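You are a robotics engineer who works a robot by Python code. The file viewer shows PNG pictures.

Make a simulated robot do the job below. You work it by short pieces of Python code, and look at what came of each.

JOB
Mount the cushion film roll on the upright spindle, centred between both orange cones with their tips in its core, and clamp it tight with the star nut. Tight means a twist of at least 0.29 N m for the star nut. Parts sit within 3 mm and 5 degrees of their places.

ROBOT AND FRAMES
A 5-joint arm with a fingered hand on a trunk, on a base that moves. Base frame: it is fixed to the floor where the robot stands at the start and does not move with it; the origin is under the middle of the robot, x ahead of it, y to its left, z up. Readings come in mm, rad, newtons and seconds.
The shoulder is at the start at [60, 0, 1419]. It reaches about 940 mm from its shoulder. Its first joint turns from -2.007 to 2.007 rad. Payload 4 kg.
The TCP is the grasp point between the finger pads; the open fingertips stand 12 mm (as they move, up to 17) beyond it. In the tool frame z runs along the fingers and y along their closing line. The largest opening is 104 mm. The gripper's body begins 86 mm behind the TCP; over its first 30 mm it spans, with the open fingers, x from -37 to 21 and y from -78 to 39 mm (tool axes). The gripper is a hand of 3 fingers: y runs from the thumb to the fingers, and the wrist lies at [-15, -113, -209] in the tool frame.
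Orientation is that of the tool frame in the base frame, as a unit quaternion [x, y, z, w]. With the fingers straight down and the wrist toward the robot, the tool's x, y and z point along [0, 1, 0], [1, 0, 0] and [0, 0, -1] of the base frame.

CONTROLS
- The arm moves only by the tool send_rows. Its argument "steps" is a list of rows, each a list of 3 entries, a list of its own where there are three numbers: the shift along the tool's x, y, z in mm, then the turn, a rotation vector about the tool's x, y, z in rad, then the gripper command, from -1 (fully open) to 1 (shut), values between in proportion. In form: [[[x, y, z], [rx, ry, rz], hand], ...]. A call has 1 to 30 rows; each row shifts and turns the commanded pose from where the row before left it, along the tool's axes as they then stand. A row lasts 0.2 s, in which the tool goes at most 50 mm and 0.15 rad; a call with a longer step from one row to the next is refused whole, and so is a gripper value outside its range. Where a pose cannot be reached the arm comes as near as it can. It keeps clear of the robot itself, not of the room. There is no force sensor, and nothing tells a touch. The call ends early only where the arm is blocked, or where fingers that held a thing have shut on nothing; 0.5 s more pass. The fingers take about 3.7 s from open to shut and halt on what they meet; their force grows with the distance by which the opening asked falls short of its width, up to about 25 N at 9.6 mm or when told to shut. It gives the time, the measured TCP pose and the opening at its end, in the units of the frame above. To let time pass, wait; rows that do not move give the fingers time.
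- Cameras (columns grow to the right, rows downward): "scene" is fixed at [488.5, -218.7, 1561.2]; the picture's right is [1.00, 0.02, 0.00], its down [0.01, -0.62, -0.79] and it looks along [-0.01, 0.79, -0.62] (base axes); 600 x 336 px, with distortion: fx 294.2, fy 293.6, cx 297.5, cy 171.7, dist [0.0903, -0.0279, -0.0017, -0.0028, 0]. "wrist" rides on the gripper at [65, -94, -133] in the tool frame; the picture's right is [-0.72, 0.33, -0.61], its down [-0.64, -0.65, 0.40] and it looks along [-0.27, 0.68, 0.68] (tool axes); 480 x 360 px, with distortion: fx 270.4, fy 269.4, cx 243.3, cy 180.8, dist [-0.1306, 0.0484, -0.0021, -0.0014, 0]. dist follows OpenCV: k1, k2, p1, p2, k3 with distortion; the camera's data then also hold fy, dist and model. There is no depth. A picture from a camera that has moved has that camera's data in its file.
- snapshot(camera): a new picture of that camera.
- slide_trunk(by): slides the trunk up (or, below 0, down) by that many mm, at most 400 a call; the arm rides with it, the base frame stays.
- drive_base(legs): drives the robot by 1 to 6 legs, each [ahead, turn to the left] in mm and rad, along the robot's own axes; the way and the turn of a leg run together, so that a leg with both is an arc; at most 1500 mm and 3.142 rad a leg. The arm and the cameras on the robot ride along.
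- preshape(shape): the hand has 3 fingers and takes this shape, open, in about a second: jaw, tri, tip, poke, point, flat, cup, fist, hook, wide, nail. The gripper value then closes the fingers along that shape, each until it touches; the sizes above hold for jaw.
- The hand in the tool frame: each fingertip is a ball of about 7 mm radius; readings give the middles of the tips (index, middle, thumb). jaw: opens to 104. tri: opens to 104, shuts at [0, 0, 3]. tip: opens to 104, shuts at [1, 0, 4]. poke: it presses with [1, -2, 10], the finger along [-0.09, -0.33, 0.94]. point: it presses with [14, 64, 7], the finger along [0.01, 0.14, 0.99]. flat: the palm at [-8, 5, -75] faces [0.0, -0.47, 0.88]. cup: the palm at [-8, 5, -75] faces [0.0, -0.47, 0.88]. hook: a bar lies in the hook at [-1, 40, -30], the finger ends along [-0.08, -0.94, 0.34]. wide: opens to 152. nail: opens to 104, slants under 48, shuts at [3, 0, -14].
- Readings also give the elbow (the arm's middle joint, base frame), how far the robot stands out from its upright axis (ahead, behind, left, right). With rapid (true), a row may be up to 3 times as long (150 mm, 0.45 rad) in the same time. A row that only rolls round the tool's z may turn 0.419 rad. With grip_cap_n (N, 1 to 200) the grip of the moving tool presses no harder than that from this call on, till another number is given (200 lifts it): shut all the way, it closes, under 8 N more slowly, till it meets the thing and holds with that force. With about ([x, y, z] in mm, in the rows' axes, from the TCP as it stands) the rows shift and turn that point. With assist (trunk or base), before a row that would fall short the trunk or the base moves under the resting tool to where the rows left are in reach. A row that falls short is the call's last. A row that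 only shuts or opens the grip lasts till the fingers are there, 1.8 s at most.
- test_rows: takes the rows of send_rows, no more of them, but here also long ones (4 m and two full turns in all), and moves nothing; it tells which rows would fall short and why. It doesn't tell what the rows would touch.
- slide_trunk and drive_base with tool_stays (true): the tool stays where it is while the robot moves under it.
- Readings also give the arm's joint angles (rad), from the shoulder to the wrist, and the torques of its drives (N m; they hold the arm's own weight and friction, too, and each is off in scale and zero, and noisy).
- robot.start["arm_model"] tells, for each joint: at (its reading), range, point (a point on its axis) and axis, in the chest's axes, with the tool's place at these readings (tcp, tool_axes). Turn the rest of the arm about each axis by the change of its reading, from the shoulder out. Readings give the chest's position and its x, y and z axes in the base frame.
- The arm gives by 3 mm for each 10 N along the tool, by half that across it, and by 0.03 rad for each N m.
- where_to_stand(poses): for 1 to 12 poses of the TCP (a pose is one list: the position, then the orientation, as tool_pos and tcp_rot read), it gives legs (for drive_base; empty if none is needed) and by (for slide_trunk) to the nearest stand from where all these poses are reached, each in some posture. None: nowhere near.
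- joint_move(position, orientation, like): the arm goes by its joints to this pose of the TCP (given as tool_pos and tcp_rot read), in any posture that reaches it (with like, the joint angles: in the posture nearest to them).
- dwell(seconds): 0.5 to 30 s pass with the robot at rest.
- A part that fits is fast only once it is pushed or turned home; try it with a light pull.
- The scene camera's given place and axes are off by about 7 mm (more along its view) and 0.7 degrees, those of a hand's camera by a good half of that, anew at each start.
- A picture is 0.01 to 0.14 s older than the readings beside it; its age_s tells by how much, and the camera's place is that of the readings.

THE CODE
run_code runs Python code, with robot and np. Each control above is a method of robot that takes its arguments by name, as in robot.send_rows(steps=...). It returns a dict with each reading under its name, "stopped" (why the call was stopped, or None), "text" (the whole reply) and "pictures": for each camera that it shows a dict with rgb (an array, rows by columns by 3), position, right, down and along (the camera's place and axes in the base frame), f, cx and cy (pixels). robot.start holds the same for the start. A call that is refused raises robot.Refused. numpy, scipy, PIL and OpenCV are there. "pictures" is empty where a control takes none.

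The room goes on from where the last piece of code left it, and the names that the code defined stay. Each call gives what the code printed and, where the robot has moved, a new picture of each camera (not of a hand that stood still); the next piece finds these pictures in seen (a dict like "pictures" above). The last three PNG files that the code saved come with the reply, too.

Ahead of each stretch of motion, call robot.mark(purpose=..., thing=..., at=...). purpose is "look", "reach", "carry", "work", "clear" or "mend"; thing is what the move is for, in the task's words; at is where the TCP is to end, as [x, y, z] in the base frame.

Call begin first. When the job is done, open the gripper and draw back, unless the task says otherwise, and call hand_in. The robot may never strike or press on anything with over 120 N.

Request:
begin()

```text
The code runs in /workdir/runs/start0.
t: 0.0
tool_pos: [279.1, 182.5, 954.5]
tcp_rot: [0.451, 0.858, 0.228, 0.091]
grip_width: 103.6
shape: jaw
fingertips: [[5.9, 57.4, 2.5], [-11.0, 59.1, 3.4], [0.4, -58.5, 0.9]]
joint angles: [-0.637, 1.688, 0.0, 2.327, 0.0, -2.011, 0.054]
joint torques: [-0.23, -11.63, -0.1, 3.68, 0.03, -0.99, 0.06]
elbow: [328.5, 195.8, 1342.6]
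trunk travel left (down, up): [-932.0, 58.0]
robot x, y, heading: [4.0, 0.0, -0.0]
stands out: [412.0, 286.0, 326.0, 326.0]
chest position: [1.2, 0.7, 1418.1]
chest axes: [[1.0, 0.0, 0.0], [0.0, 1.0, -0.0002], [0.0, 0.0002, 1.0]]
at 0 s; pictures: scene, wrist
```

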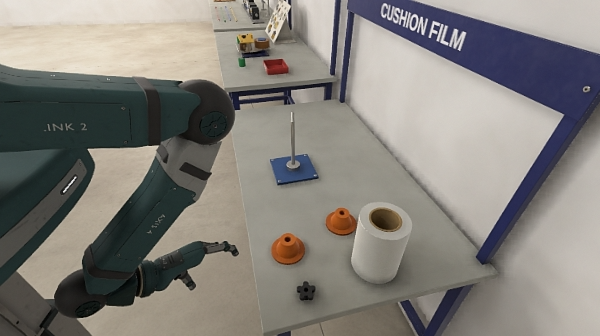

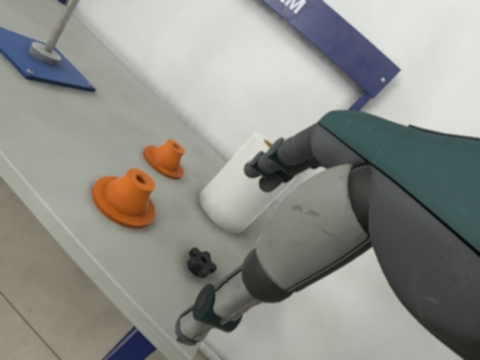

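```python
import json
s=robot.start
for k,v in s.items():
    if k!='pictures': print(k, v)
for c,p in s['pictures'].items():
    print(c,{k:(v if k!='rgb' else v.shape) for k,v in p.items()})
from PIL import Image
im=Image.fromarray(s['pictures']['scene']['rgb']); im.crop((230,90,470,330)).resize((1200,1200),Image.BICUBIC).save('a.png')
im=Image.fromarray(s['pictures']['wrist']['rgb']); im.resize((1440,1080),Image.BICUBIC).save('b.png')
print([x for x in dir(robot) if not x.startswith('_')])
```

```text
stopped None
text t: 0.0
tool_pos: [279.1, 182.5, 954.5]
tcp_rot: [0.451, 0.858, 0.228, 0.091]
grip_width: 103.6
shape: jaw
fingertips: [[5.9, 57.4, 2.5], [-11.0, 59.1, 3.4], [0.4, -58.5, 0.9]]
joint angles: [-0.637, 1.688, 0.0, 2.327, 0.0, -2.011, 0.054]
joint torques: [-0.23, -11.63, -0.1, 3.68, 0.03, -0.99, 0.06]
elbow: [328.5, 195.8, 1342.6]
trunk travel left (down, up): [-932.0, 58.0]
robot x, y, heading: [4.0, 0.0, -0.0]
stands out: [412.0, 286.0, 326.0, 326.0]
chest position: [1.2, 0.7, 1418.1]
chest axes: [[1.0, 0.0, 0.0], [0.0, 1.0, -0.0002], [0.0, 0.0002, 1.0]]
t 0.0
tool_pos [279.1, 182.5, 954.5]
tcp_rot [0.451, 0.858, 0.228, 0.091]
grip_width 103.6
shape jaw
fingertips [[5.9, 57.4, 2.5], [-11.0, 59.1, 3.4], [0.4, -58.5, 0.9]]
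joint angles [-0.637, 1.688, 0.0, 2.327, 0.0, -2.011, 0.054]
joint torques [-0.23, -11.63, -0.1, 3.68, 0.03, -0.99, 0.06]
elbow [328.5, 195.8, 1342.6]
trunk travel left (down, up) [-932.0, 58.0]
robot x, y, heading [4.0, 0.0, -0.0]
stands out [412.0, 286.0, 326.0, 326.0]
chest position [1.2, 0.7, 1418.1]
chest axes [[1.0, 0.0, 0.0], [0.0, 1.0, -0.0002], [0.0, 0.0002, 1.0]]
arm_model {'at': [-0.63757, 1.68704, 0.0, 2.32583, 0.0, -2.0101, 0.05428], 'range': [[-1.95477, 1.95477], [-0.31416, 2.70526], [0.0, 0.0], [0.03491, 2.56563], [0.0, 0.0], [-2.00713, 2.00713], [-3.00197, 3.00197]], 'point': [[60.0, -0.2, -99.9], [60.0, -0.2, 0.1], [141.2, 60.0, -11.7], [327.4, 197.8, -76.3], [276.9, 160.5, -178.0], [128.7, 50.7, -333.3], [179.8, 88.6, -362.6]], 'axis': [[0.0, 0.0002, -1.0], [-0.5952, 0.8036, 0.0001], [0.0, 0.0, 0.0], [-0.5952, 0.8036, 0.0001], [0.0, 0.0, 0.0], [-0.5952, 0.8036, 0.0001], [0.7298, 0.5406, -0.4185]], 'slides': [False, False, False, False, False, False, False], 'tcp': [278.8, 183.0, -463.1], 'tool_axes': [[-0.5761, 0.8159, 0.0494], [0.7332, 0.4891, 0.4724], [0.3613, 0.3083, -0.88]]}
scene {'position': array([ 488.5, -218.7, 1561.2]), 'right': array([0.9998, 0.0174, 0.    ]), 'down': array([ 0.0108, -0.6178, -0.7863]), 'along': array([-0.0137,  0.7862, -0.6179]), 'f': 294.2, 'cx': 297.5, 'cy': 171.7, 'fy': 293.6, 'dist': array([ 0.0903, -0.0279, -0.0017, -0.0028,  0.    ]), 'model': 'radial', 'age_s': 0.066, 'rgb': (336, 600, 3)}
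wrist {'position': array([ 123.8,  149.6, 1031.3]), 'right': array([ 0.4325, -0.6162,  0.6582]), 'down': array([ 0.0363, -0.7175, -0.6956]), 'along': array([ 0.9009,  0.3247, -0.288 ]), 'f': 270.4, 'cx': 243.3, 'cy': 180.8, 'fy': 269.4, 'dist': array([-0.1306,  0.0484, -0.0021, -0.0014,  0.    ]), 'model': 'radial', 'age_s': 0.041, 'rgb': (360, 480, 3)}
['Refused', 'start']
at 0 s; pictures: a.png, b.png
```

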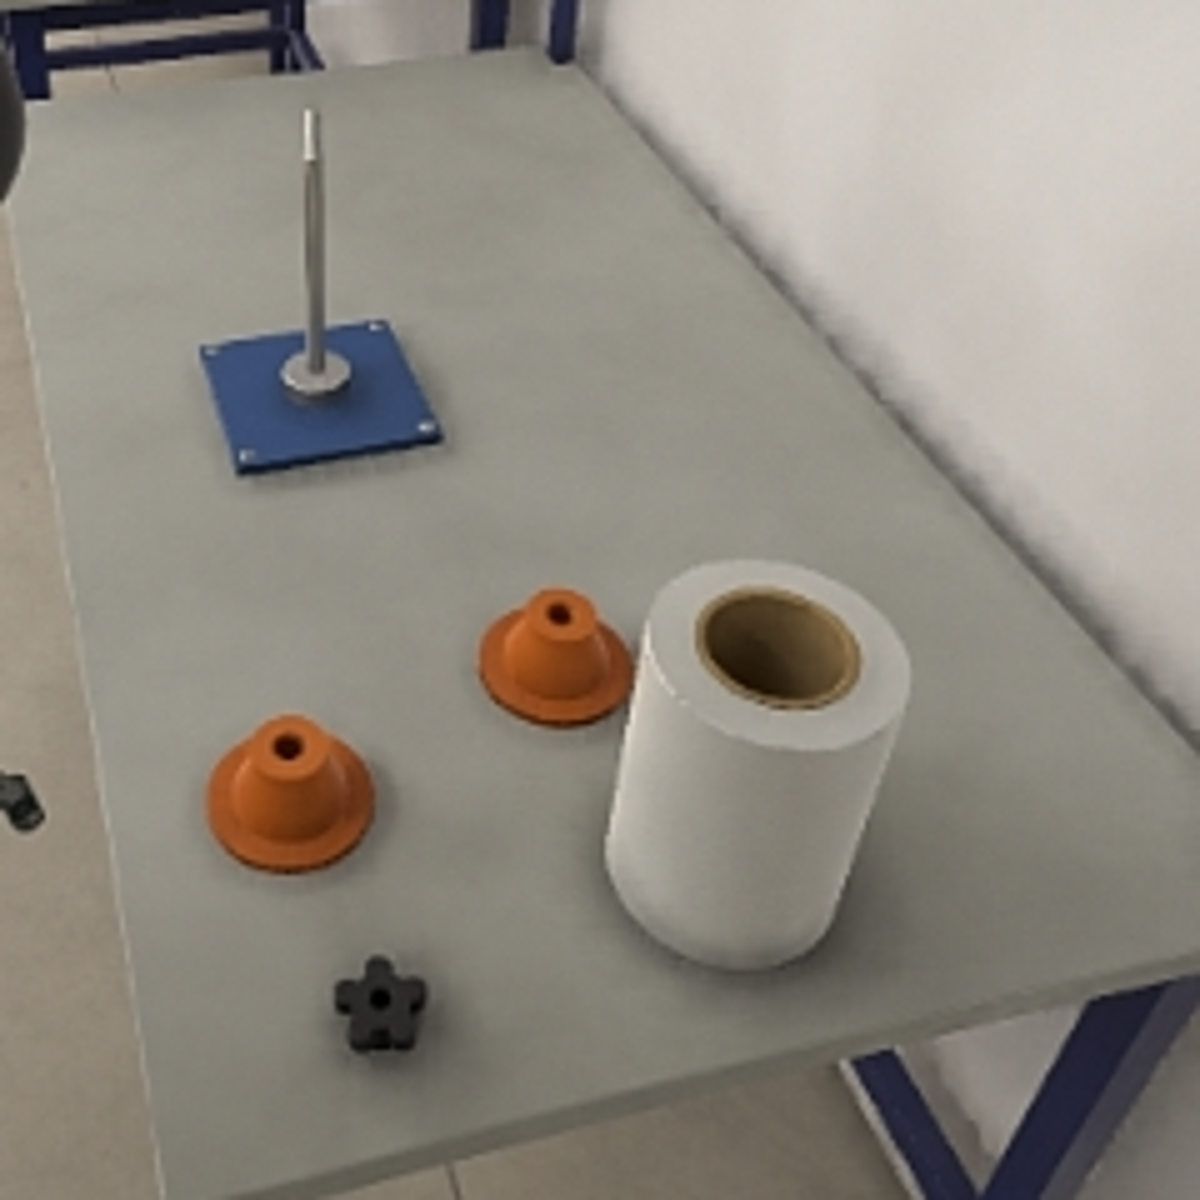

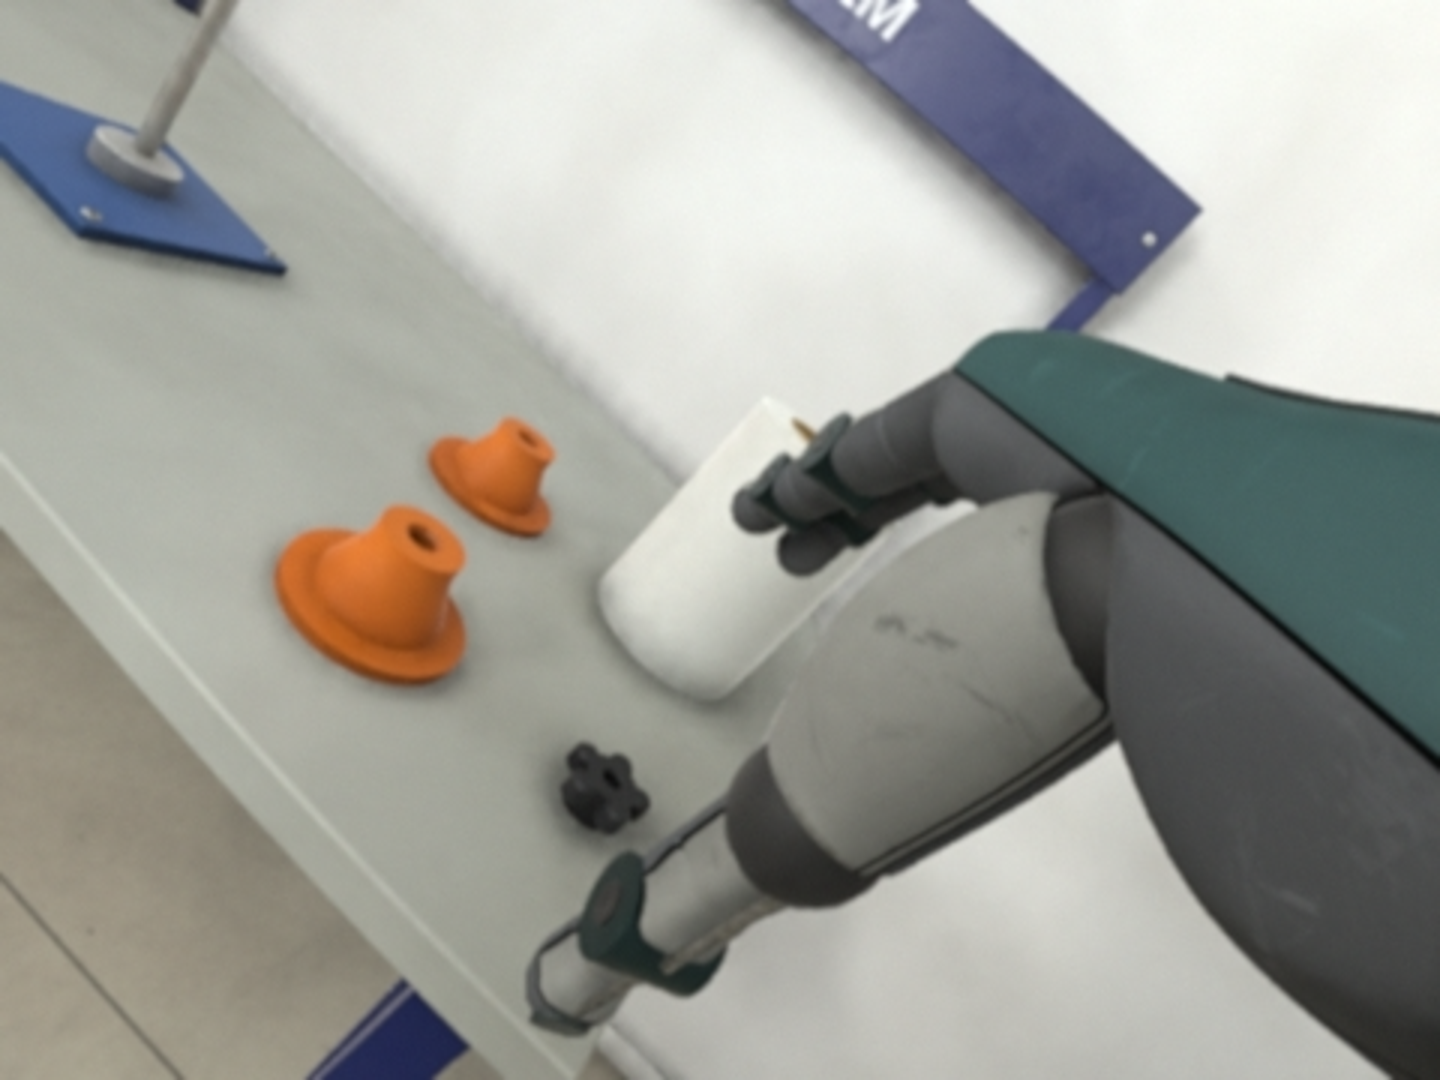

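```python
import cv2
from scipy.spatial.transform import Rotation as Rot
from scipy.optimize import least_squares
from PIL import ImageDraw
np.set_printoptions(precision=3,suppress=True,linewidth=160)
def camR(p):
    R=np.array([p['right'],p['down'],p['along']],float)
    U,_,Vt=np.linalg.svd(R); return U@Vt
def camK(p): return np.array([[p['f'],0,p['cx']],[0,p['fy'],p['cy']],[0,0,1.]])
def proj(p,X):
    X=np.atleast_2d(np.array(X,float)); Y=(X-p['position'])@camR(p).T
    x=Y[:,0]/Y[:,2]; y=Y[:,1]/Y[:,2]; k1,k2,p1,p2,k3=p['dist']; r2=x*x+y*y
    d=1+k1*r2+k2*r2**2+k3*r2**3
    xd=x*d+2*p1*x*y+p2*(r2+2*x*x); yd=y*d+p1*(r2+2*y*y)+2*p2*x*y
    return np.c_[p['f']*xd+p['cx'],p['fy']*yd+p['cy']]
def ray(p,uv):
    n=cv2.undistortPointsIter(np.array(uv,float).reshape(1,1,2),camK(p),np.array(p['dist'],float),None,None,(3,100,1e-10)).ravel()
    d=camR(p).T@np.array([n[0],n[1],1]); return d/np.linalg.norm(d)
def tri(obs):
    A=np.zeros((3,3));b=np.zeros(3)
    for p,uv in obs:
        d=ray(p,uv);M=np.eye(3)-np.outer(d,d);A+=M;b+=M@p['position']
    X=np.linalg.solve(A,b)
    return X,[np.linalg.norm(np.cross(X-p['position'],ray(p,uv))).round(1) for p,uv in obs]
def onz(p,uv,z):
    d=ray(p,uv); return p['position']+d*(z-p['position'][2])/d[2]
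S0=s['pictures']['scene'];W0=s['pictures']['wrist']
sc=lambda x,y:((x+.5)/5-.5+230,(y+.5)/5-.5+90)
wc=lambda x,y:((x+.5)/3-.5,(y+.5)/3-.5)
F={'cone1':(sc(288,746),wc(422,537)),'cone2':(sc(559,613),wc(527,437)),'nut':(sc(380,998),wc(611,779)),
'boltFL':(sc(248,456),wc(91,213)),'boltFR':(sc(427,427),wc(269,252)),'cornFL':(sc(238,467),wc(80,229)),'cornFR':(sc(442,434),wc(287,265)),'collar':(sc(316,371),wc(143,150))}
for k,(a,b) in F.items(): print(k,*tri([(S0,a),(W0,b)]))
def crop(p,box,sc_,name,pts=None,lines=None):
    im=Image.fromarray(p['rgb']).crop(box).resize((int((box[2]-box[0])*sc_),int((box[3]-box[1])*sc_)),Image.BICUBIC)
    d=ImageDraw.Draw(im)
    T=lambda uv:((uv[0]-box[0]+.5)*sc_-.5,(uv[1]-box[1]+.5)*sc_-.5)
    for L in (lines or []):
        d.line([T(u) for u in proj(p,L)],fill=(0,255,0),width=1)
    if pts is not None:
        for u in proj(p,pts):
            x,y=T(u); d.ellipse([x-3,y-3,x+3,y+3],outline=(255,0,0))
    im.save(name); return im
R0=Rot.from_quat(s['tcp_rot']).as_matrix()
tips=np.array(s['tool_pos'])+np.array(s['fingertips'])@R0.T
print(tips)
crop(S0,(130,215,260,315),9,'a.png',pts=tips)
crop(W0,(150,100,400,360),4,'b.png',pts=tips)
crop(S0,(260,100,330,195),12,'c.png')
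```

```text
cone1 [444.535 399.164 796.524] [np.float64(0.7), np.float64(0.7)]
cone2 [632.46  522.209 796.756] [np.float64(0.1), np.float64(0.1)]
nut [503.79  242.939 766.533] [np.float64(1.9), np.float64(1.9)]
boltFL [392.136 751.795 749.348] [np.float64(1.7), np.float64(1.7)]
boltFR [547.158 797.025 748.125] [np.float64(2.4), np.float64(2.4)]
cornFL [384.947 742.857 741.688] [np.float64(0.7), np.float64(0.7)]
cornFR [560.422 786.752 747.684] [np.float64(1.6), np.float64(1.6)]
collar [447.518 848.333 770.244] [np.float64(2.3), np.float64(2.3)]
[[318.651 216.162 979.767]
 [329.966 203.489 978.944]
 [236.341 154.49  926.034]]
at 0 s; pictures: a.png, b.png, c.png
```

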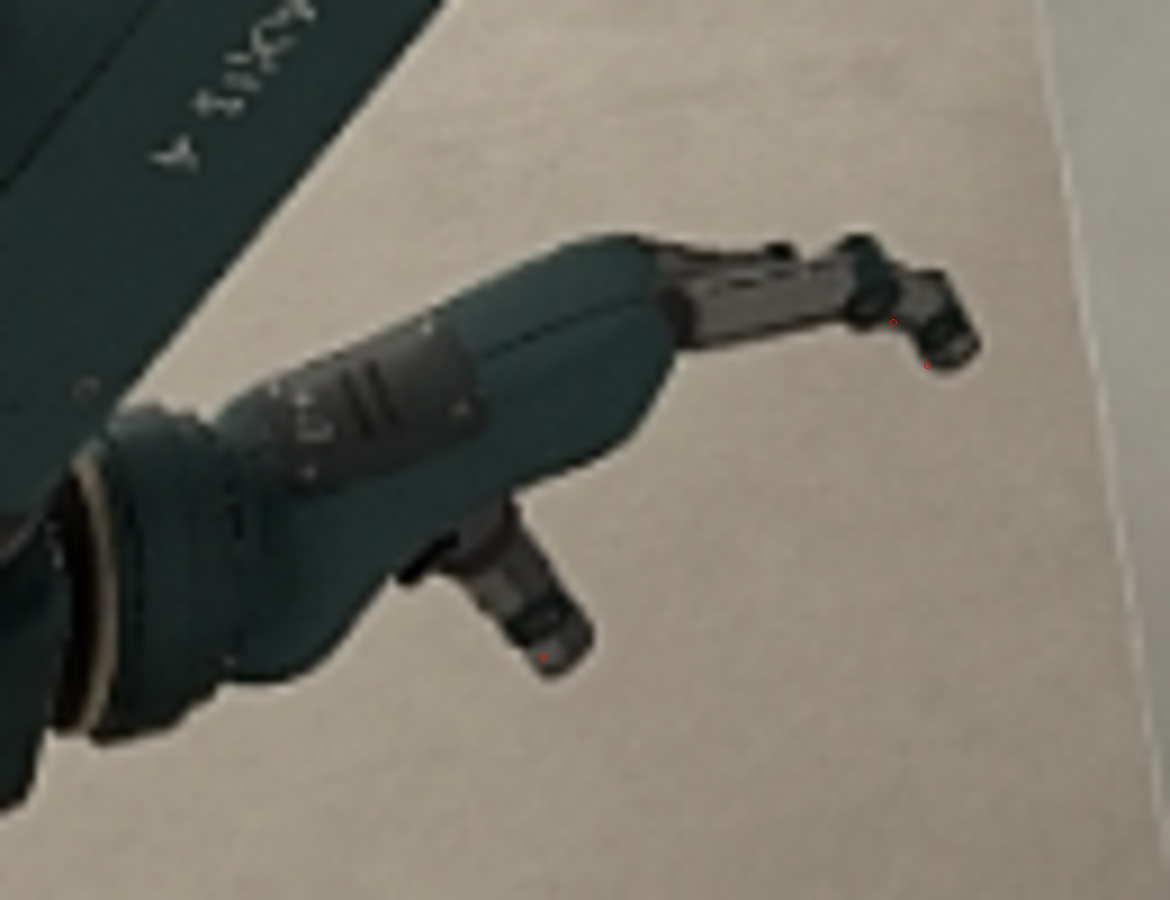

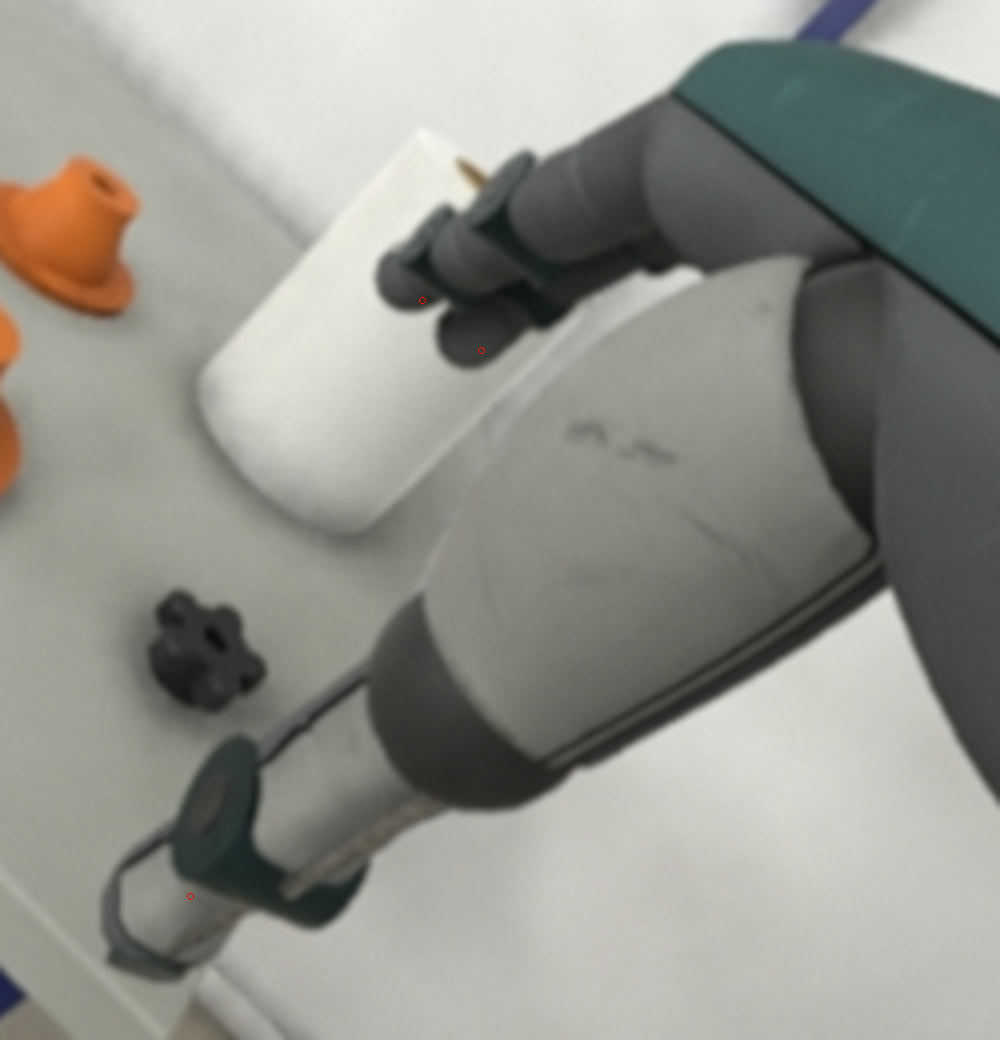

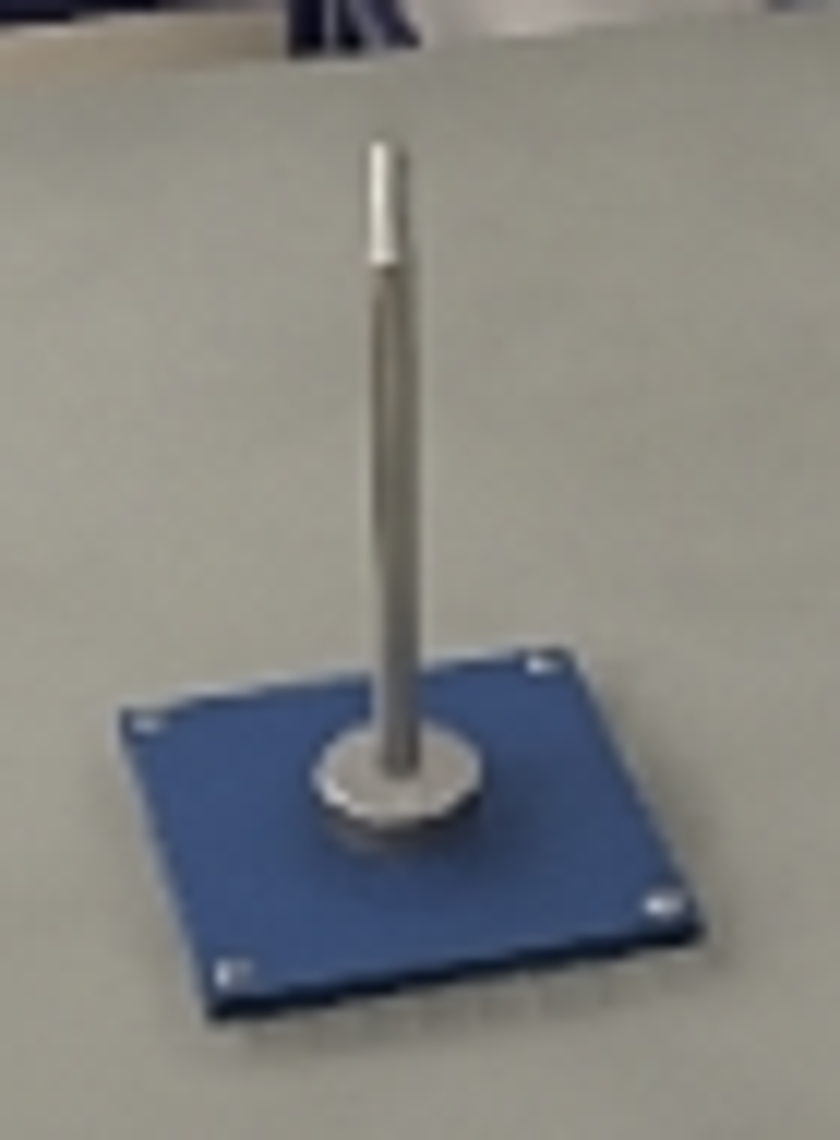

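```python
def circ(c,r,n=72):
    t=np.linspace(0,2*np.pi,n); return np.array(c)+np.c_[r*np.cos(t),r*np.sin(t),0*t]
def fitcirc(P):
    P=np.array(P);r=least_squares(lambda x:np.hypot(P[:,0]-x[0],P[:,1]-x[1])-x[2],[*P[:,:2].mean(0),30]);return r.x,r.fun
print('flange1',fitcirc([onz(S0,sc(*u),745) for u in [(207,797),(376,795),(290,868),(232,848),(352,845),(235,747),(345,745)]]))
print('top1',fitcirc([onz(S0,sc(*u),796.5) for u in [(249,747),(328,747),(288,714),(288,780)]]))
print('hole1',fitcirc([onz(S0,sc(*u),796.5) for u in [(272,747),(304,747),(288,733),(288,760)]]))
print('base1',fitcirc([onz(S0,sc(*u),745) for u in [(230,797),(350,797),(290,845)]]))
print('flange1w',fitcirc([onz(W0,wc(*u),745) for u in [(281,565),(320,529),(466,640),(420,673),(340,645)]]))
print('rollbot',fitcirc([onz(S0,sc(*u),737) for u in [(606,860),(630,915),(680,955),(740,970),(800,953),(832,920)]]))
print('rollbotw',fitcirc([onz(W0,wc(*u),737) for u in [(600,595),(615,640),(650,677),(690,698),(720,697)]]))
for z in (900,920,940,960):
    print(z,'rolltop',fitcirc([onz(S0,sc(*u),z) for u in [(645,630),(680,580),(750,560),(850,590),(910,675),(880,735),(810,750),(720,727),(676,697)]])[0],
      fitcirc([onz(S0,sc(*u),z) for u in [(697,635),(760,587),(830,610),(862,662),(795,709),(730,688)]])[0],fitcirc([onz(S0,sc(*u),z) for u in [(705,635),(760,594),(825,615),(853,662),(795,701),(735,682)]])[0])
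d=ray(S0,(260+388/12-.5,100+145/12-.5));t=(848-S0['position'][1])/d[1];print('sp top',S0['position']+t*d)
d=ray(S0,(260+390/12-.5,100+262/12-.5));t=(848-S0['position'][1])/d[1];print('thread start',S0['position']+t*d)
print('nut',[onz(S0,sc(*u),765) for u in [(378,957),(335,992),(427,991),(356,1046),(410,1044),(380,998)]])
print('table',[onz(S0,u,737) for u in [(262.5,334),(232,131),(497,271),(344,102),(229,110)]])
print('collar',fitcirc([onz(S0,sc(*u),770) for u in [(281,373),(351,373),(316,394),(316,350)]]))
```

```text
flange1 (array([445.558, 400.884,  56.193]), array([ 0.154,  0.637,  0.065, -0.678,  0.185,  0.613, -0.977]))
top1 (array([444.763, 399.968,  26.192]), array([-0.562, -0.548,  0.541,  0.568]))
hole1 (array([444.439, 399.845,  10.67 ]), array([-0.275, -0.275,  0.261,  0.288]))
base1 (array([444.757, 401.996,  40.259]), array([0., 0., 0.]))
flange1w (array([449.321, 400.376,  56.687]), array([ 1.536, -0.979,  0.466, -0.036, -0.987]))
rollbot (array([723.178, 357.571,  71.934]), array([-0.274,  0.032,  0.534,  0.17 , -1.257,  0.796]))
rollbotw (array([725.035, 350.778,  68.254]), array([-0.498,  0.664,  0.575, -1.542,  0.801]))
900 rolltop [739.658 395.206  75.871] [741.459 398.161  48.508] [741.381 398.145  42.89 ]
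920 rolltop [732.061 376.637  73.576] [733.807 379.502  47.04 ] [733.732 379.487  41.593]
940 rolltop [724.464 358.067  71.282] [726.156 360.843  45.573] [726.082 360.829  40.296]
960 rolltop [716.867 339.498  68.987] [718.504 342.184  44.106] [718.433 342.17   38.998]
sp top [ 447.619  848.    1025.738]
thread start [447.72  848.    982.667]
nut [array([503.025, 271.487, 765.   ]), array([478.122, 249.208, 765.   ]), array([531.295, 250.721, 765.   ]), array([490.568, 217.423, 765.   ]), array([520.813, 219.084, 765.   ]), array([504.107, 245.964, 765.   ])]
table [array([391.115, 137.169, 737.   ]), array([ 107.132, 1183.361,  737.   ]), array([1096.701,  341.84 ,  737.   ]), array([ 756.995, 1561.603,  737.   ]), array([  42.257, 1432.592,  737.   ])]
collar (array([448.854, 844.537,  32.394]), array([-0.842, -0.841,  0.901,  0.782]))
at 0 s; pictures: none, as the robot has not moved
```

```python
am=s['arm_model']; q0=np.array(am['at']); PT=np.array(am['point']); AX=np.array(am['axis'])
Rz=lambda a:Rot.from_rotvec([0,0,a]).as_matrix(); Ry=lambda a:Rot.from_rotvec([0,a,0]).as_matrix(); Rx=lambda a:Rot.from_rotvec([a,0,0]).as_matrix()
Rt=Rot.from_matrix(np.array(am['tool_axes']).T).as_matrix()
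yaw0=np.arctan2(AX[6][1],AX[6][0]); pit0=-np.arcsin(AX[6][2])
RT0=(Rz(yaw0)@Ry(pit0)@Rx(q0[6])).T@Rt
WOFF=Rt.T@(PT[5]-np.array(am['tcp']))
print(yaw0,pit0,q0[1]+q0[3]+q0[5]-pit0,RT0,WOFF)
L1=np.linalg.norm(PT[3]-PT[1]);L2=np.linalg.norm(PT[5]-PT[3])
h=lambda v:v[0]*np.cos(yaw0)+v[1]*np.sin(yaw0)
a10=np.arctan2(-(PT[3]-PT[1])[2],h(PT[3]-PT[1]));a20=np.arctan2(-(PT[5]-PT[3])[2],h(PT[5]-PT[3]))
print(L1,L2,a10,a20)
def Rof(yaw,pit,rol): return Rz(yaw)@Ry(pit)@Rx(rol)@RT0
def pose(pos,pit,rol,SH):
    pos=np.array(pos,float); o=Ry(pit)@Rx(rol)@RT0@(-WOFF); d=pos-SH
    yaw=np.arctan2(d[1],d[0])-np.arcsin(o[1]/np.hypot(d[0],d[1]))
    return Rof(yaw,pit,rol),yaw
def ik(pos,pit,rol,SH,head):
    R,yaw=pose(pos,pit,rol,SH); w=np.array(pos)+R@WOFF-SH
    r=w[0]*np.cos(yaw)+w[1]*np.sin(yaw); D=np.hypot(r,w[2]); b=np.arctan2(-w[2],r)
    if D>L1+L2: return None,D
    a1=b-np.arccos((L1**2+D*D-L2**2)/(2*L1*D)); a2=b+np.arccos((L2**2+D*D-L1**2)/(2*L2*D))
    return np.array([q0[0]-(yaw-head-yaw0),q0[1]+a1-a10,0,q0[3]+(a2-a1)-(a20-a10),0,q0[5]+(pit-a2)-(pit0-a20),rol]),D
def up2pr(w):
    v=RT0@(np.array(w,float)/np.linalg.norm(w)); return -np.arcsin(v[0]),np.arctan2(v[1],v[2])
def tilt(th): th=np.radians(th); return np.array([np.cos(th),0,-np.sin(th)])
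for th in (0,10,30,45,90,180): print(th,up2pr(tilt(th)), Rof(0,*up2pr(tilt(th)))@tilt(th))
# bench edge and leg
print([onz(W0,wc(*u),737) for u in [(2,457),(300,775),(578,1075)]])
print([onz(W0,wc(*u),z) for u in [(408,985),(468,1047)] for z in (700,650,600)])
print([onz(W0,wc(*u),z) for u in [(308,1078)] for z in (600,500,400,300)])
print(onz(W0,(0,359),0),onz(W0,(0,359),250))
crop(S0,(0,150,320,336),4,'a.png')
SHt=np.array([-50,365,1220.]);hd=0.35
for nm,p,th in [('c2',(632,522,775),40),('sp hi',(448,848,1090),40),('sp lo',(448,848,808),40),('roll',(724,356,920),60),('rollhi',(448,848,1240),60),('c1',(445,400,775),3),('c1 sp',(448,848,1010),183),('nut',(504,243,760),90),('nut sp',(448,848,1030),90)]:
    print(nm,ik(p,*up2pr(tilt(th)),SHt,hd))
```

```text
0.6375553519487501 0.4317931023357296 1.57097689766427 [[-0.     0.602  0.799]
 [ 1.    -0.     0.   ]
 [ 0.     0.799 -0.602]] [ -15.067 -113.448 -209.246]
341.38500259970414 356.60776772246567 0.22570573398596935 2.336810300176329
0 (np.float64(5.206227979047867e-06), np.float64(1.5706957549876714)) [-0. -0.  1.]
10 (np.float64(0.13913505182014904), np.float64(1.4649748937926519)) [-0. -0.  1.]
30 (np.float64(0.4107770200343096), np.float64(1.2362859186055588)) [-0. -0.  1.]
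45 (np.float64(0.6000983605716247), np.float64(1.0289400631066072)) [-0.  0.  1.]
90 (np.float64(0.9250230582118981), np.float64(-0.00010748068432850105)) [0. 0. 1.]
180 (np.float64(-5.2062279789500625e-06), np.float64(-1.5708968986021217)) [0. 0. 1.]
[array([288.833, 498.177, 737.   ]), array([353.014, 303.514, 737.   ]), array([396.801, 131.958, 737.   ])]
[array([377.039, 207.107, 700.   ]), array([415.258, 215.786, 650.   ]), array([453.477, 224.465, 600.   ]), array([387.274, 170.037, 700.   ]), array([427.038, 173.121, 650.   ]), array([466.802, 176.206, 600.   ])]
[array([378.212, 207.861, 600.   ]), array([437.199, 221.369, 500.   ]), array([496.187, 234.877, 400.   ]), array([555.174, 248.385, 300.   ])]
[482.785 441.635   0.   ] [395.762 370.842 250.   ]
c2 (array([ 0.179,  1.466,  0.   ,  1.326,  0.   , -0.682,  1.103]), np.float64(593.1012014811519))
sp hi (array([-0.365,  0.665,  0.   ,  1.792,  0.   , -0.347,  1.103]), np.float64(492.011064476067))
sp lo (array([-0.365,  1.363,  0.   ,  1.443,  0.   , -0.696,  1.103]), np.float64(570.5873792457601))
roll (array([0.407, 1.197, 0.   , 1.128, 0.   , 0.01 , 0.765]), np.float64(626.5228158069535))
rollhi (array([-0.369,  0.475,  0.   ,  1.459,  0.   ,  0.401,  0.765]), np.float64(567.3457973338179))
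c1 (array([ 0.352,  1.755,  0.   ,  1.682,  0.   , -1.825,  1.539]), np.float64(518.518143501735))
c1 sp (array([-0.472,  1.094,  0.   ,  1.754,  0.   , -1.319, -1.602]), np.float64(501.30487296424553))
nut (array([ 0.593,  1.213,  0.   ,  1.683,  0.   , -0.399, -0.   ]), np.float64(518.3188967894914))
nut sp (array([-0.398,  0.825,  0.   ,  1.393,  0.   ,  0.279, -0.   ]), np.float64(580.4608033614829))
at 0 s; pictures: a.png
```

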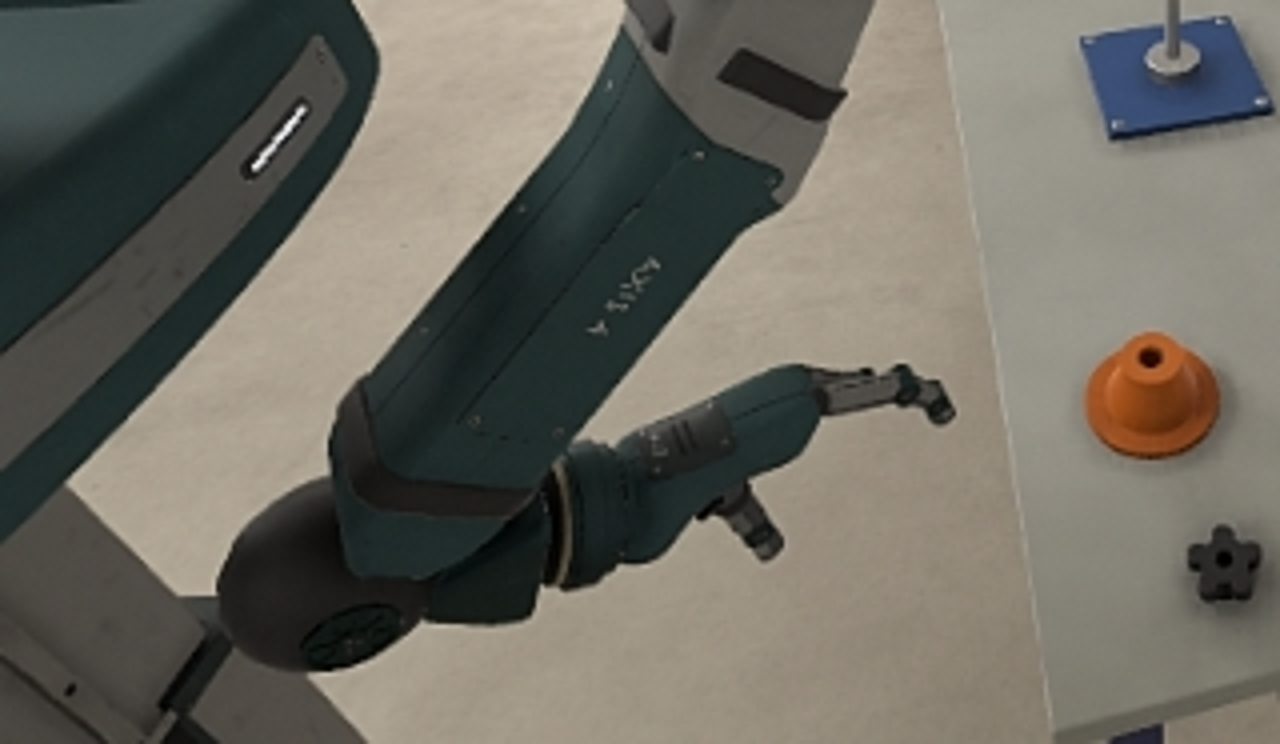

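```python
LOG=[]
def show(r):
    for k in ('stopped','t','tool_pos','tcp_rot','grip_width','fingertips','joint angles','joint torques','robot x, y, heading','chest position'): print(k,r.get(k),end=' | ')
    print()
robot.mark(purpose='reach',thing='lower orange cone (stand at the bench)',at=[85,612,955])
r=robot.drive_base(legs=[[-80,1.87],[360,0],[70,-1.52]])
LOG.append(r);print(r['text'])
```

```text
t: 10.7
tool_pos: [87.4, 615.4, 956.4]
tcp_rot: [0.299, 0.923, 0.238, 0.051]
grip_width: 103.6
shape: jaw
fingertips: [[5.9, 57.4, 2.5], [-11.0, 59.1, 3.4], [0.4, -58.5, 0.9]]
joint angles: [-0.637, 1.686, 0.0, 2.327, 0.0, -2.009, 0.052]
joint torques: [-1.03, -11.39, -0.1, 3.31, 0.05, -1.04, 0.13]
elbow: [128.9, 645.6, 1341.9]
trunk travel left (down, up): [-932.0, 58.0]
robot x, y, heading: [-115.6, 347.8, 0.345]
stands out: [412.0, 286.0, 326.0, 326.0]
chest position: [-114.5, 349.5, 1417.9]
chest axes: [[0.9422, 0.3351, -0.0002], [-0.3351, 0.9422, -0.0001], [0.0002, 0.0002, 1.0]]
at 11 s; pictures: scene, wrist
```

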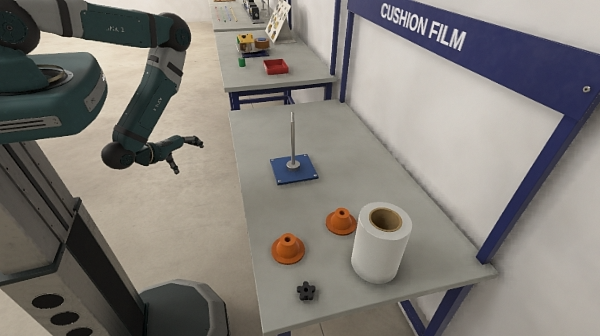

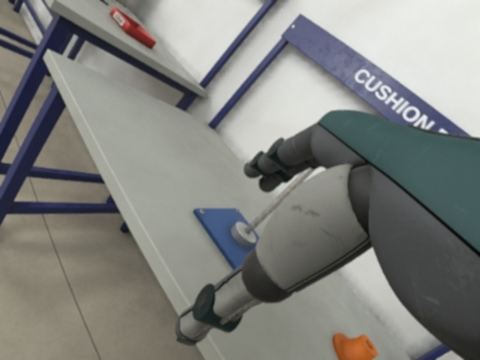

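```python
def shoulder(r):
    A=np.array(r['chest axes']); return np.array(r['chest position'])+60*A[0], np.arctan2(A[0][1],A[0][0])
def fk(r):
    SH,hd=shoulder(r);q=np.array(r['joint angles']);dq=q-q0
    yaw=hd+yaw0-dq[0];a1=a10+dq[1];a2=a20+dq[1]+dq[3];pit=pit0+dq[1]+dq[3]+dq[5]
    w=SH+Rz(yaw)@np.array([L1*np.cos(a1)+L2*np.cos(a2),0,-L1*np.sin(a1)-L2*np.sin(a2)]);R=Rof(yaw,pit,q[6])
    return w-R@WOFF,R
def meas(r): return np.array(r['tool_pos'],float),Rot.from_quat(r['tcp_rot']).as_matrix()
def state(r):
    p,R=meas(r); return np.r_[p,up2pr(R[2])]
def chk(r):
    p,R=meas(r);pf,Rf=fk(r); print('state',state(r),'fk diff',p-pf,Rot.from_matrix(R@Rf.T).as_rotvec())
chk(s);chk(r)
from scipy.interpolate import BSpline
def torows(states,grips,SH):
    rows=[];P=[(x[:3],pose(x[:3],x[3],x[4],SH)[0]) for x in states]
    for i in range(1,len(P)):
        (p0,Ra),(p1,Rb)=P[i-1],P[i]
        rows.append([[float(v) for v in Ra.T@(p1-p0)],[float(v) for v in Rot.from_matrix(Ra.T@Rb).as_rotvec()],float(grips[i-1])])
    return rows
def path(ctrl,step=35,rstep=0.11,n=None,SH=None):
    C=np.array(ctrl,float);k=min(2,len(C)-1);m=len(C)-k
    sp=BSpline(np.r_[[0]*k,np.linspace(0,1,m+1),[1]*k],C,k);u=np.linspace(0,1,400);X=sp(u)
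    Rs=Rot.from_matrix([pose(x[:3],x[3],x[4],SH)[0] for x in X])
    ds=np.maximum(np.linalg.norm(np.diff(X[:,:3],axis=0),axis=1)/step,(Rs[:-1].inv()*Rs[1:]).magnitude()/rstep)+1e-9;Sx=np.r_[0,np.cumsum(ds)]
    if n is None: n=max(2,int(np.ceil(Sx[-1]+2)))
    v=np.array([min(1,(i+1)/3,(n-i)/3) for i in range(n)]);t=np.r_[0,np.cumsum(v)]/v.sum()
    return sp(np.interp(t*Sx[-1],Sx,u))
G=-1.0
def go(ctrl,g=None,step=35,rstep=0.11,test=False,n=None,start=None,**kw):
    global r,G
    SH,hd=shoulder(r);x0=state(r) if start is None else start
    X=path([x0]+[np.array(c,float) for c in ctrl],step,rstep,n,SH)
    g=G if g is None else g
    rows=torows(X,[g]*(len(X)-1),SH)
    if test: print(len(rows),robot.test_rows(steps=rows)['text']);return X
    r=robot.send_rows(steps=rows,**kw);G=g;LOG.append(r);show(r);chk(r);print('n',len(LOG)-1,'err',state(r)-X[-1],list(r['pictures']));return X
PR40=up2pr(tilt(40))
X=go([[300,570,1060,0.5,0.5],[590,490,1085,*PR40]],test=True)
```

```text
state [279.1   182.5   954.5     0.431   0.054] fk diff [-0.386 -0.796 -0.358] [ 0.002 -0.002  0.001]
state [ 87.4   615.4   956.4     0.435   0.053] fk diff [0.468 0.106 1.614] [-0.001  0.002 -0.   ]
19 every row is in reach
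fingertips at the last pose, as now bent (base frame): [[639.0, 460.0, 1087.0], [634.0, 451.0, 1074.0], [544.0, 528.0, 1083.0]]
at 11 s; pictures: scene, wrist
```

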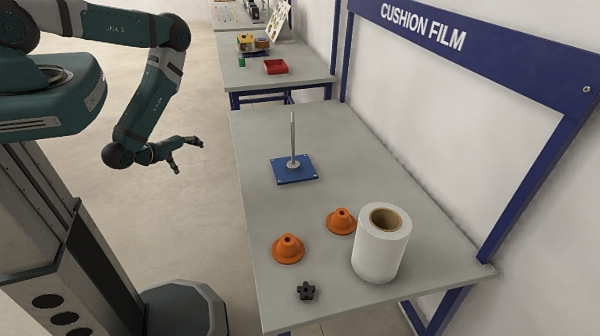

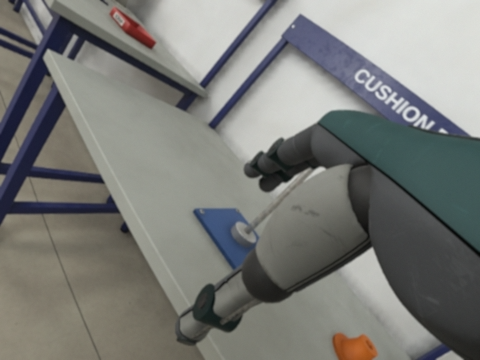

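```python
robot.mark(purpose='reach',thing='lower orange cone',at=[632,522,775])
go([[300,565,1035,0.48,0.5]]); 
Image.fromarray(r['pictures']['wrist']['rgb']).resize((1440,1080),Image.BICUBIC).save('a.png')
go([[590,490,1085,*PR40]]);
Image.fromarray(r['pictures']['wrist']['rgb']).resize((1440,1080),Image.BICUBIC).save('b.png')
```

```text
stopped None | t 13.2 | tool_pos [299.6, 566.1, 1033.2] | tcp_rot [0.645, 0.709, 0.283, -0.044] | grip_width 103.7 | fingertips [[5.9, 57.4, 2.5], [-11.0, 59.1, 3.4], [0.4, -58.5, 0.9]] | joint angles [-0.086, 1.227, 0.0, 2.374, 0.0, -1.552, 0.501] | joint torques [-0.14, -14.09, -0.19, 0.86, 0.07, -1.02, 0.04] | robot x, y, heading [-115.6, 347.8, 0.345] | chest position [-114.7, 349.3, 1417.9] | 
state [ 299.6    566.1   1033.2      0.479    0.502] fk diff [ 0.434  0.638 -0.119] [0.001 0.001 0.003]
n 1 err [-0.4    1.1   -1.8   -0.001  0.002] []
Traceback (most recent call last):
  File "code7", line 4, in <module>
    Image.fromarray(r['pictures']['wrist']['rgb']).resize((1440,1080),Image.BICUBIC).save('a.png')
                    ~~~~~~~~~~~~~^^^^^^^^^
KeyError: 'wrist'
at 13 s; pictures: scene, wrist
```

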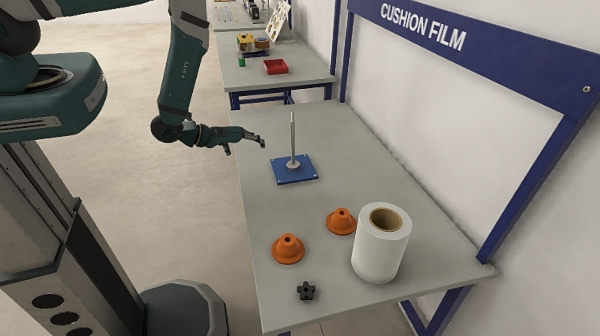

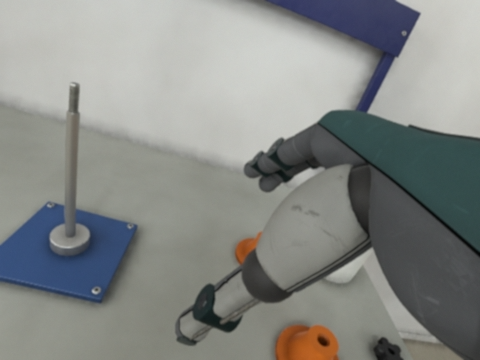

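```python
import os;print(os.listdir('.'))
V=[dict(w=W0,s=S0,r=s)]
def snap(name=None):
    a=robot.snapshot(camera='wrist');b=robot.snapshot(camera='scene')
    V.append(dict(w=a['pictures']['wrist'],s=b['pictures']['scene'],r=a if 'joint angles' in a else r))
    if name: Image.fromarray(V[-1]['w']['rgb']).resize((1440,1080),Image.BICUBIC).save(name)
    print('view',len(V)-1);return a
a=snap('a.png');print(a['text'])
go([[590,490,1085,*PR40]]);
snap('b.png');
```

```text
['now.json', '.link', '.new', 'a.png', '.mark', 'c.png', '.shown', 'printed.txt', 'pics', 'b.png']
view 1
taken
stopped None | t 15.8 | tool_pos [589.7, 489.1, 1086.5] | tcp_rot [0.815, 0.396, 0.381, -0.183] | grip_width 103.7 | fingertips [[5.9, 57.4, 2.5], [-11.0, 59.1, 3.4], [0.4, -58.5, 0.9]] | joint angles [0.216, 1.103, 0.0, 1.751, 0.0, -0.747, 1.103] | joint torques [0.31, -19.15, 0.13, -5.02, 0.04, -0.87, 0.01] | robot x, y, heading [-115.6, 347.8, 0.345] | chest position [-114.7, 349.3, 1417.9] | 
state [ 589.7    489.1   1086.5      0.536    1.1  ] fk diff [ 0.529 -0.731  0.663] [-0.002  0.     0.   ]
n 2 err [-0.3   -0.9    1.5   -0.003 -0.003] []
view 2
at 16 s; pictures: scene, wrist, a.png, b.png
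```

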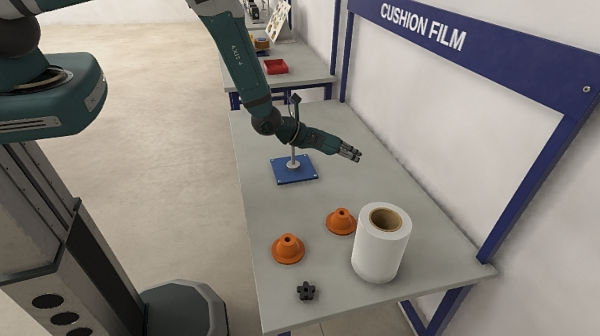

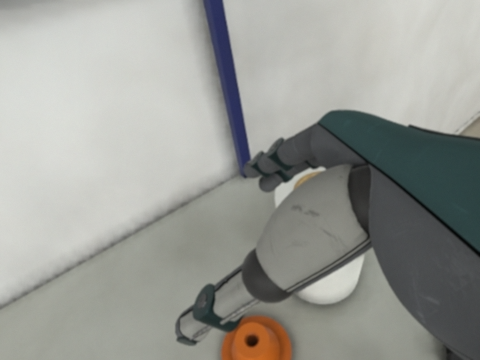

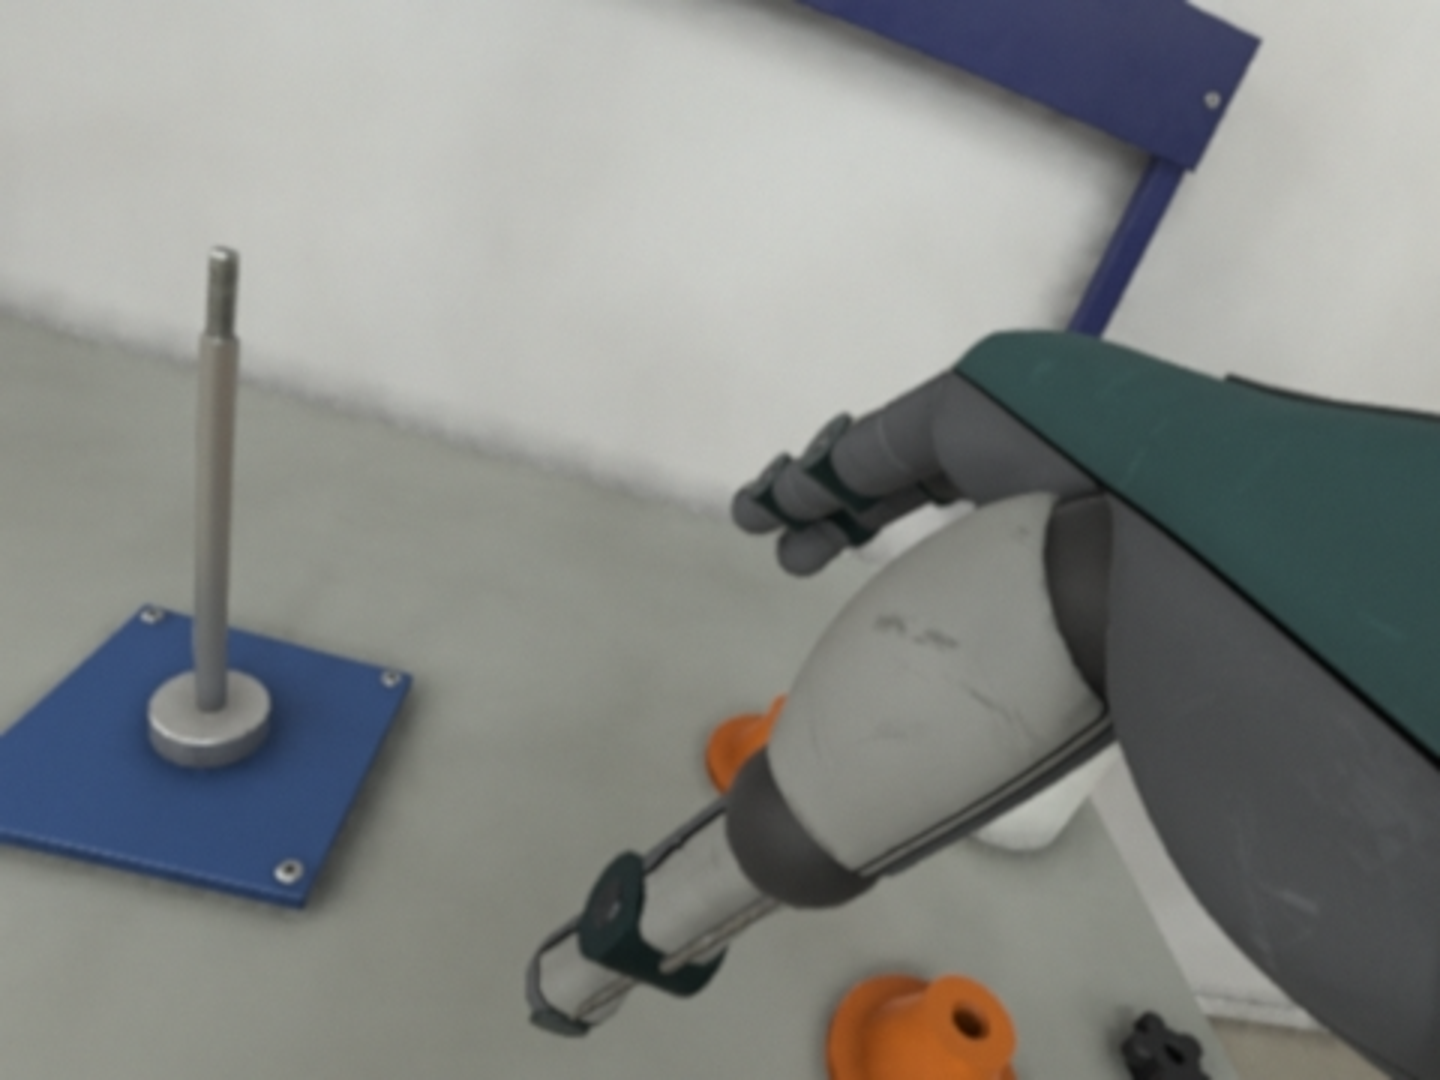

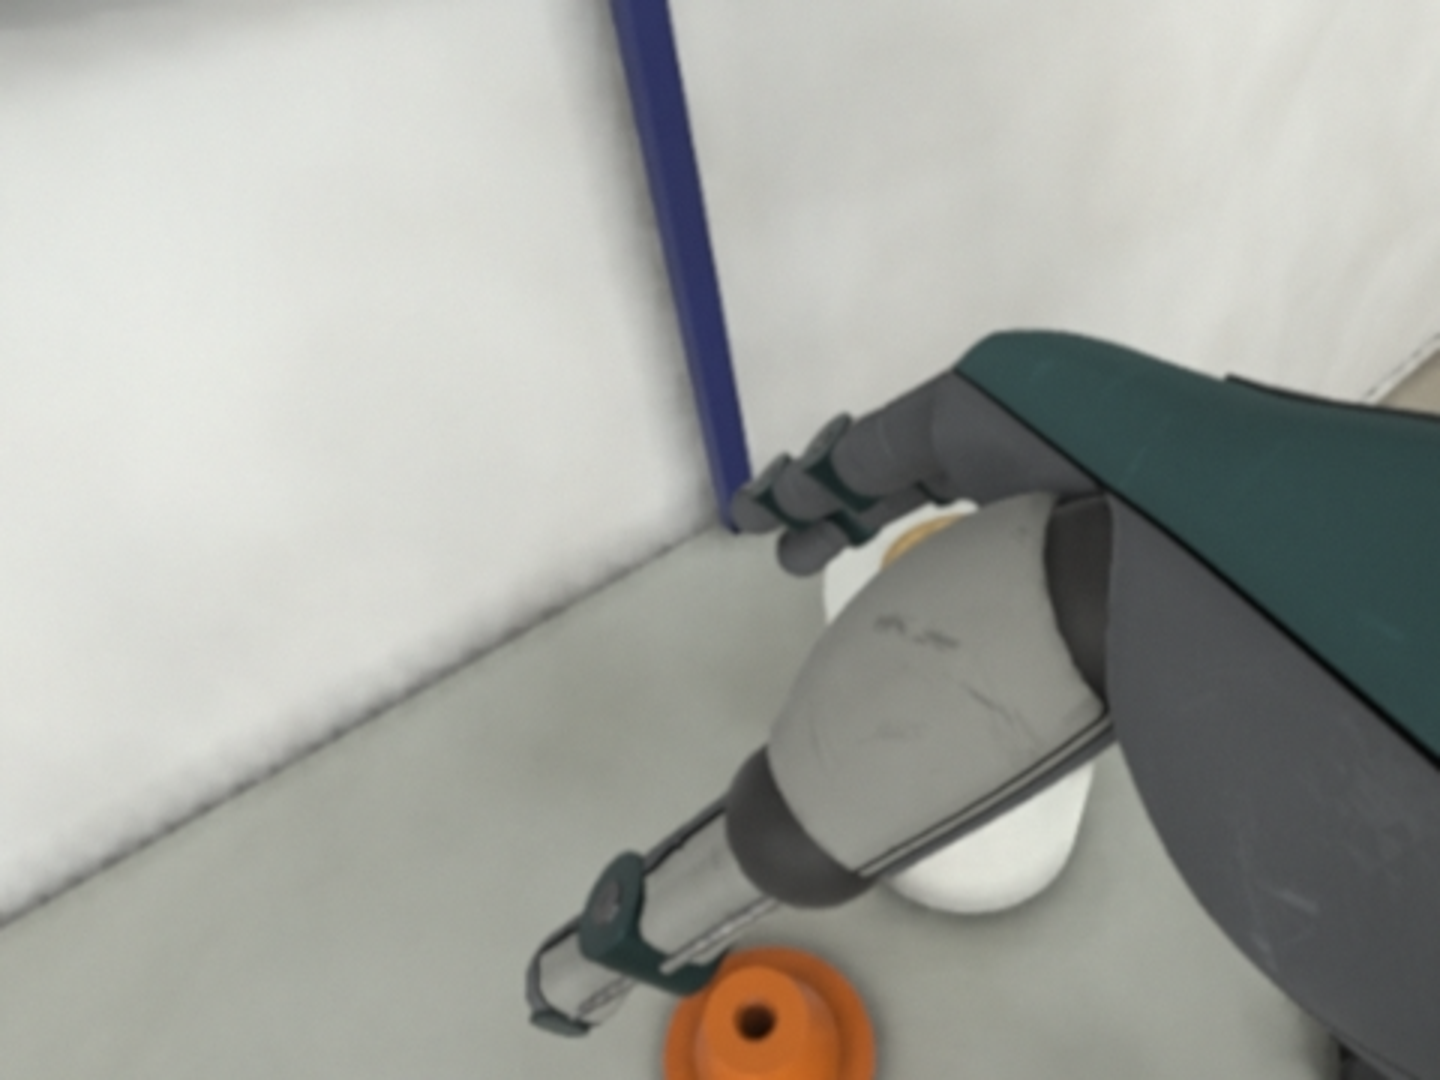

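```python
p,R=meas(r);crop(V[2]['s'],(230,80,380,180),8,'c.png',pts=np.vstack([p+np.array(r['fingertips'])@R.T,V[2]['w']['position'],p+R@WOFF]))
r=robot.slide_trunk(by=-200);LOG.append(r);show(r);chk(r)
snap('a.png');
```

```text
stopped None | t 18.8 | tool_pos [589.5, 488.6, 887.8] | tcp_rot [0.816, 0.395, 0.381, -0.183] | grip_width 103.7 | fingertips [[5.9, 57.4, 2.5], [-11.0, 59.1, 3.4], [0.4, -58.5, 0.9]] | joint angles [0.218, 1.107, 0.0, 1.751, 0.0, -0.75, 1.103] | joint torques [-0.47, -18.19, -0.1, -5.59, 0.02, -1.03, 0.02] | robot x, y, heading [-115.6, 347.8, 0.345] | chest position [-114.2, 348.2, 1220.5] | 
state [589.5   488.6   887.8     0.538   1.101] fk diff [0.547 1.283 1.388] [-0.002  0.    -0.   ]
view 3
at 19 s; pictures: scene, wrist, c.png, a.png
```

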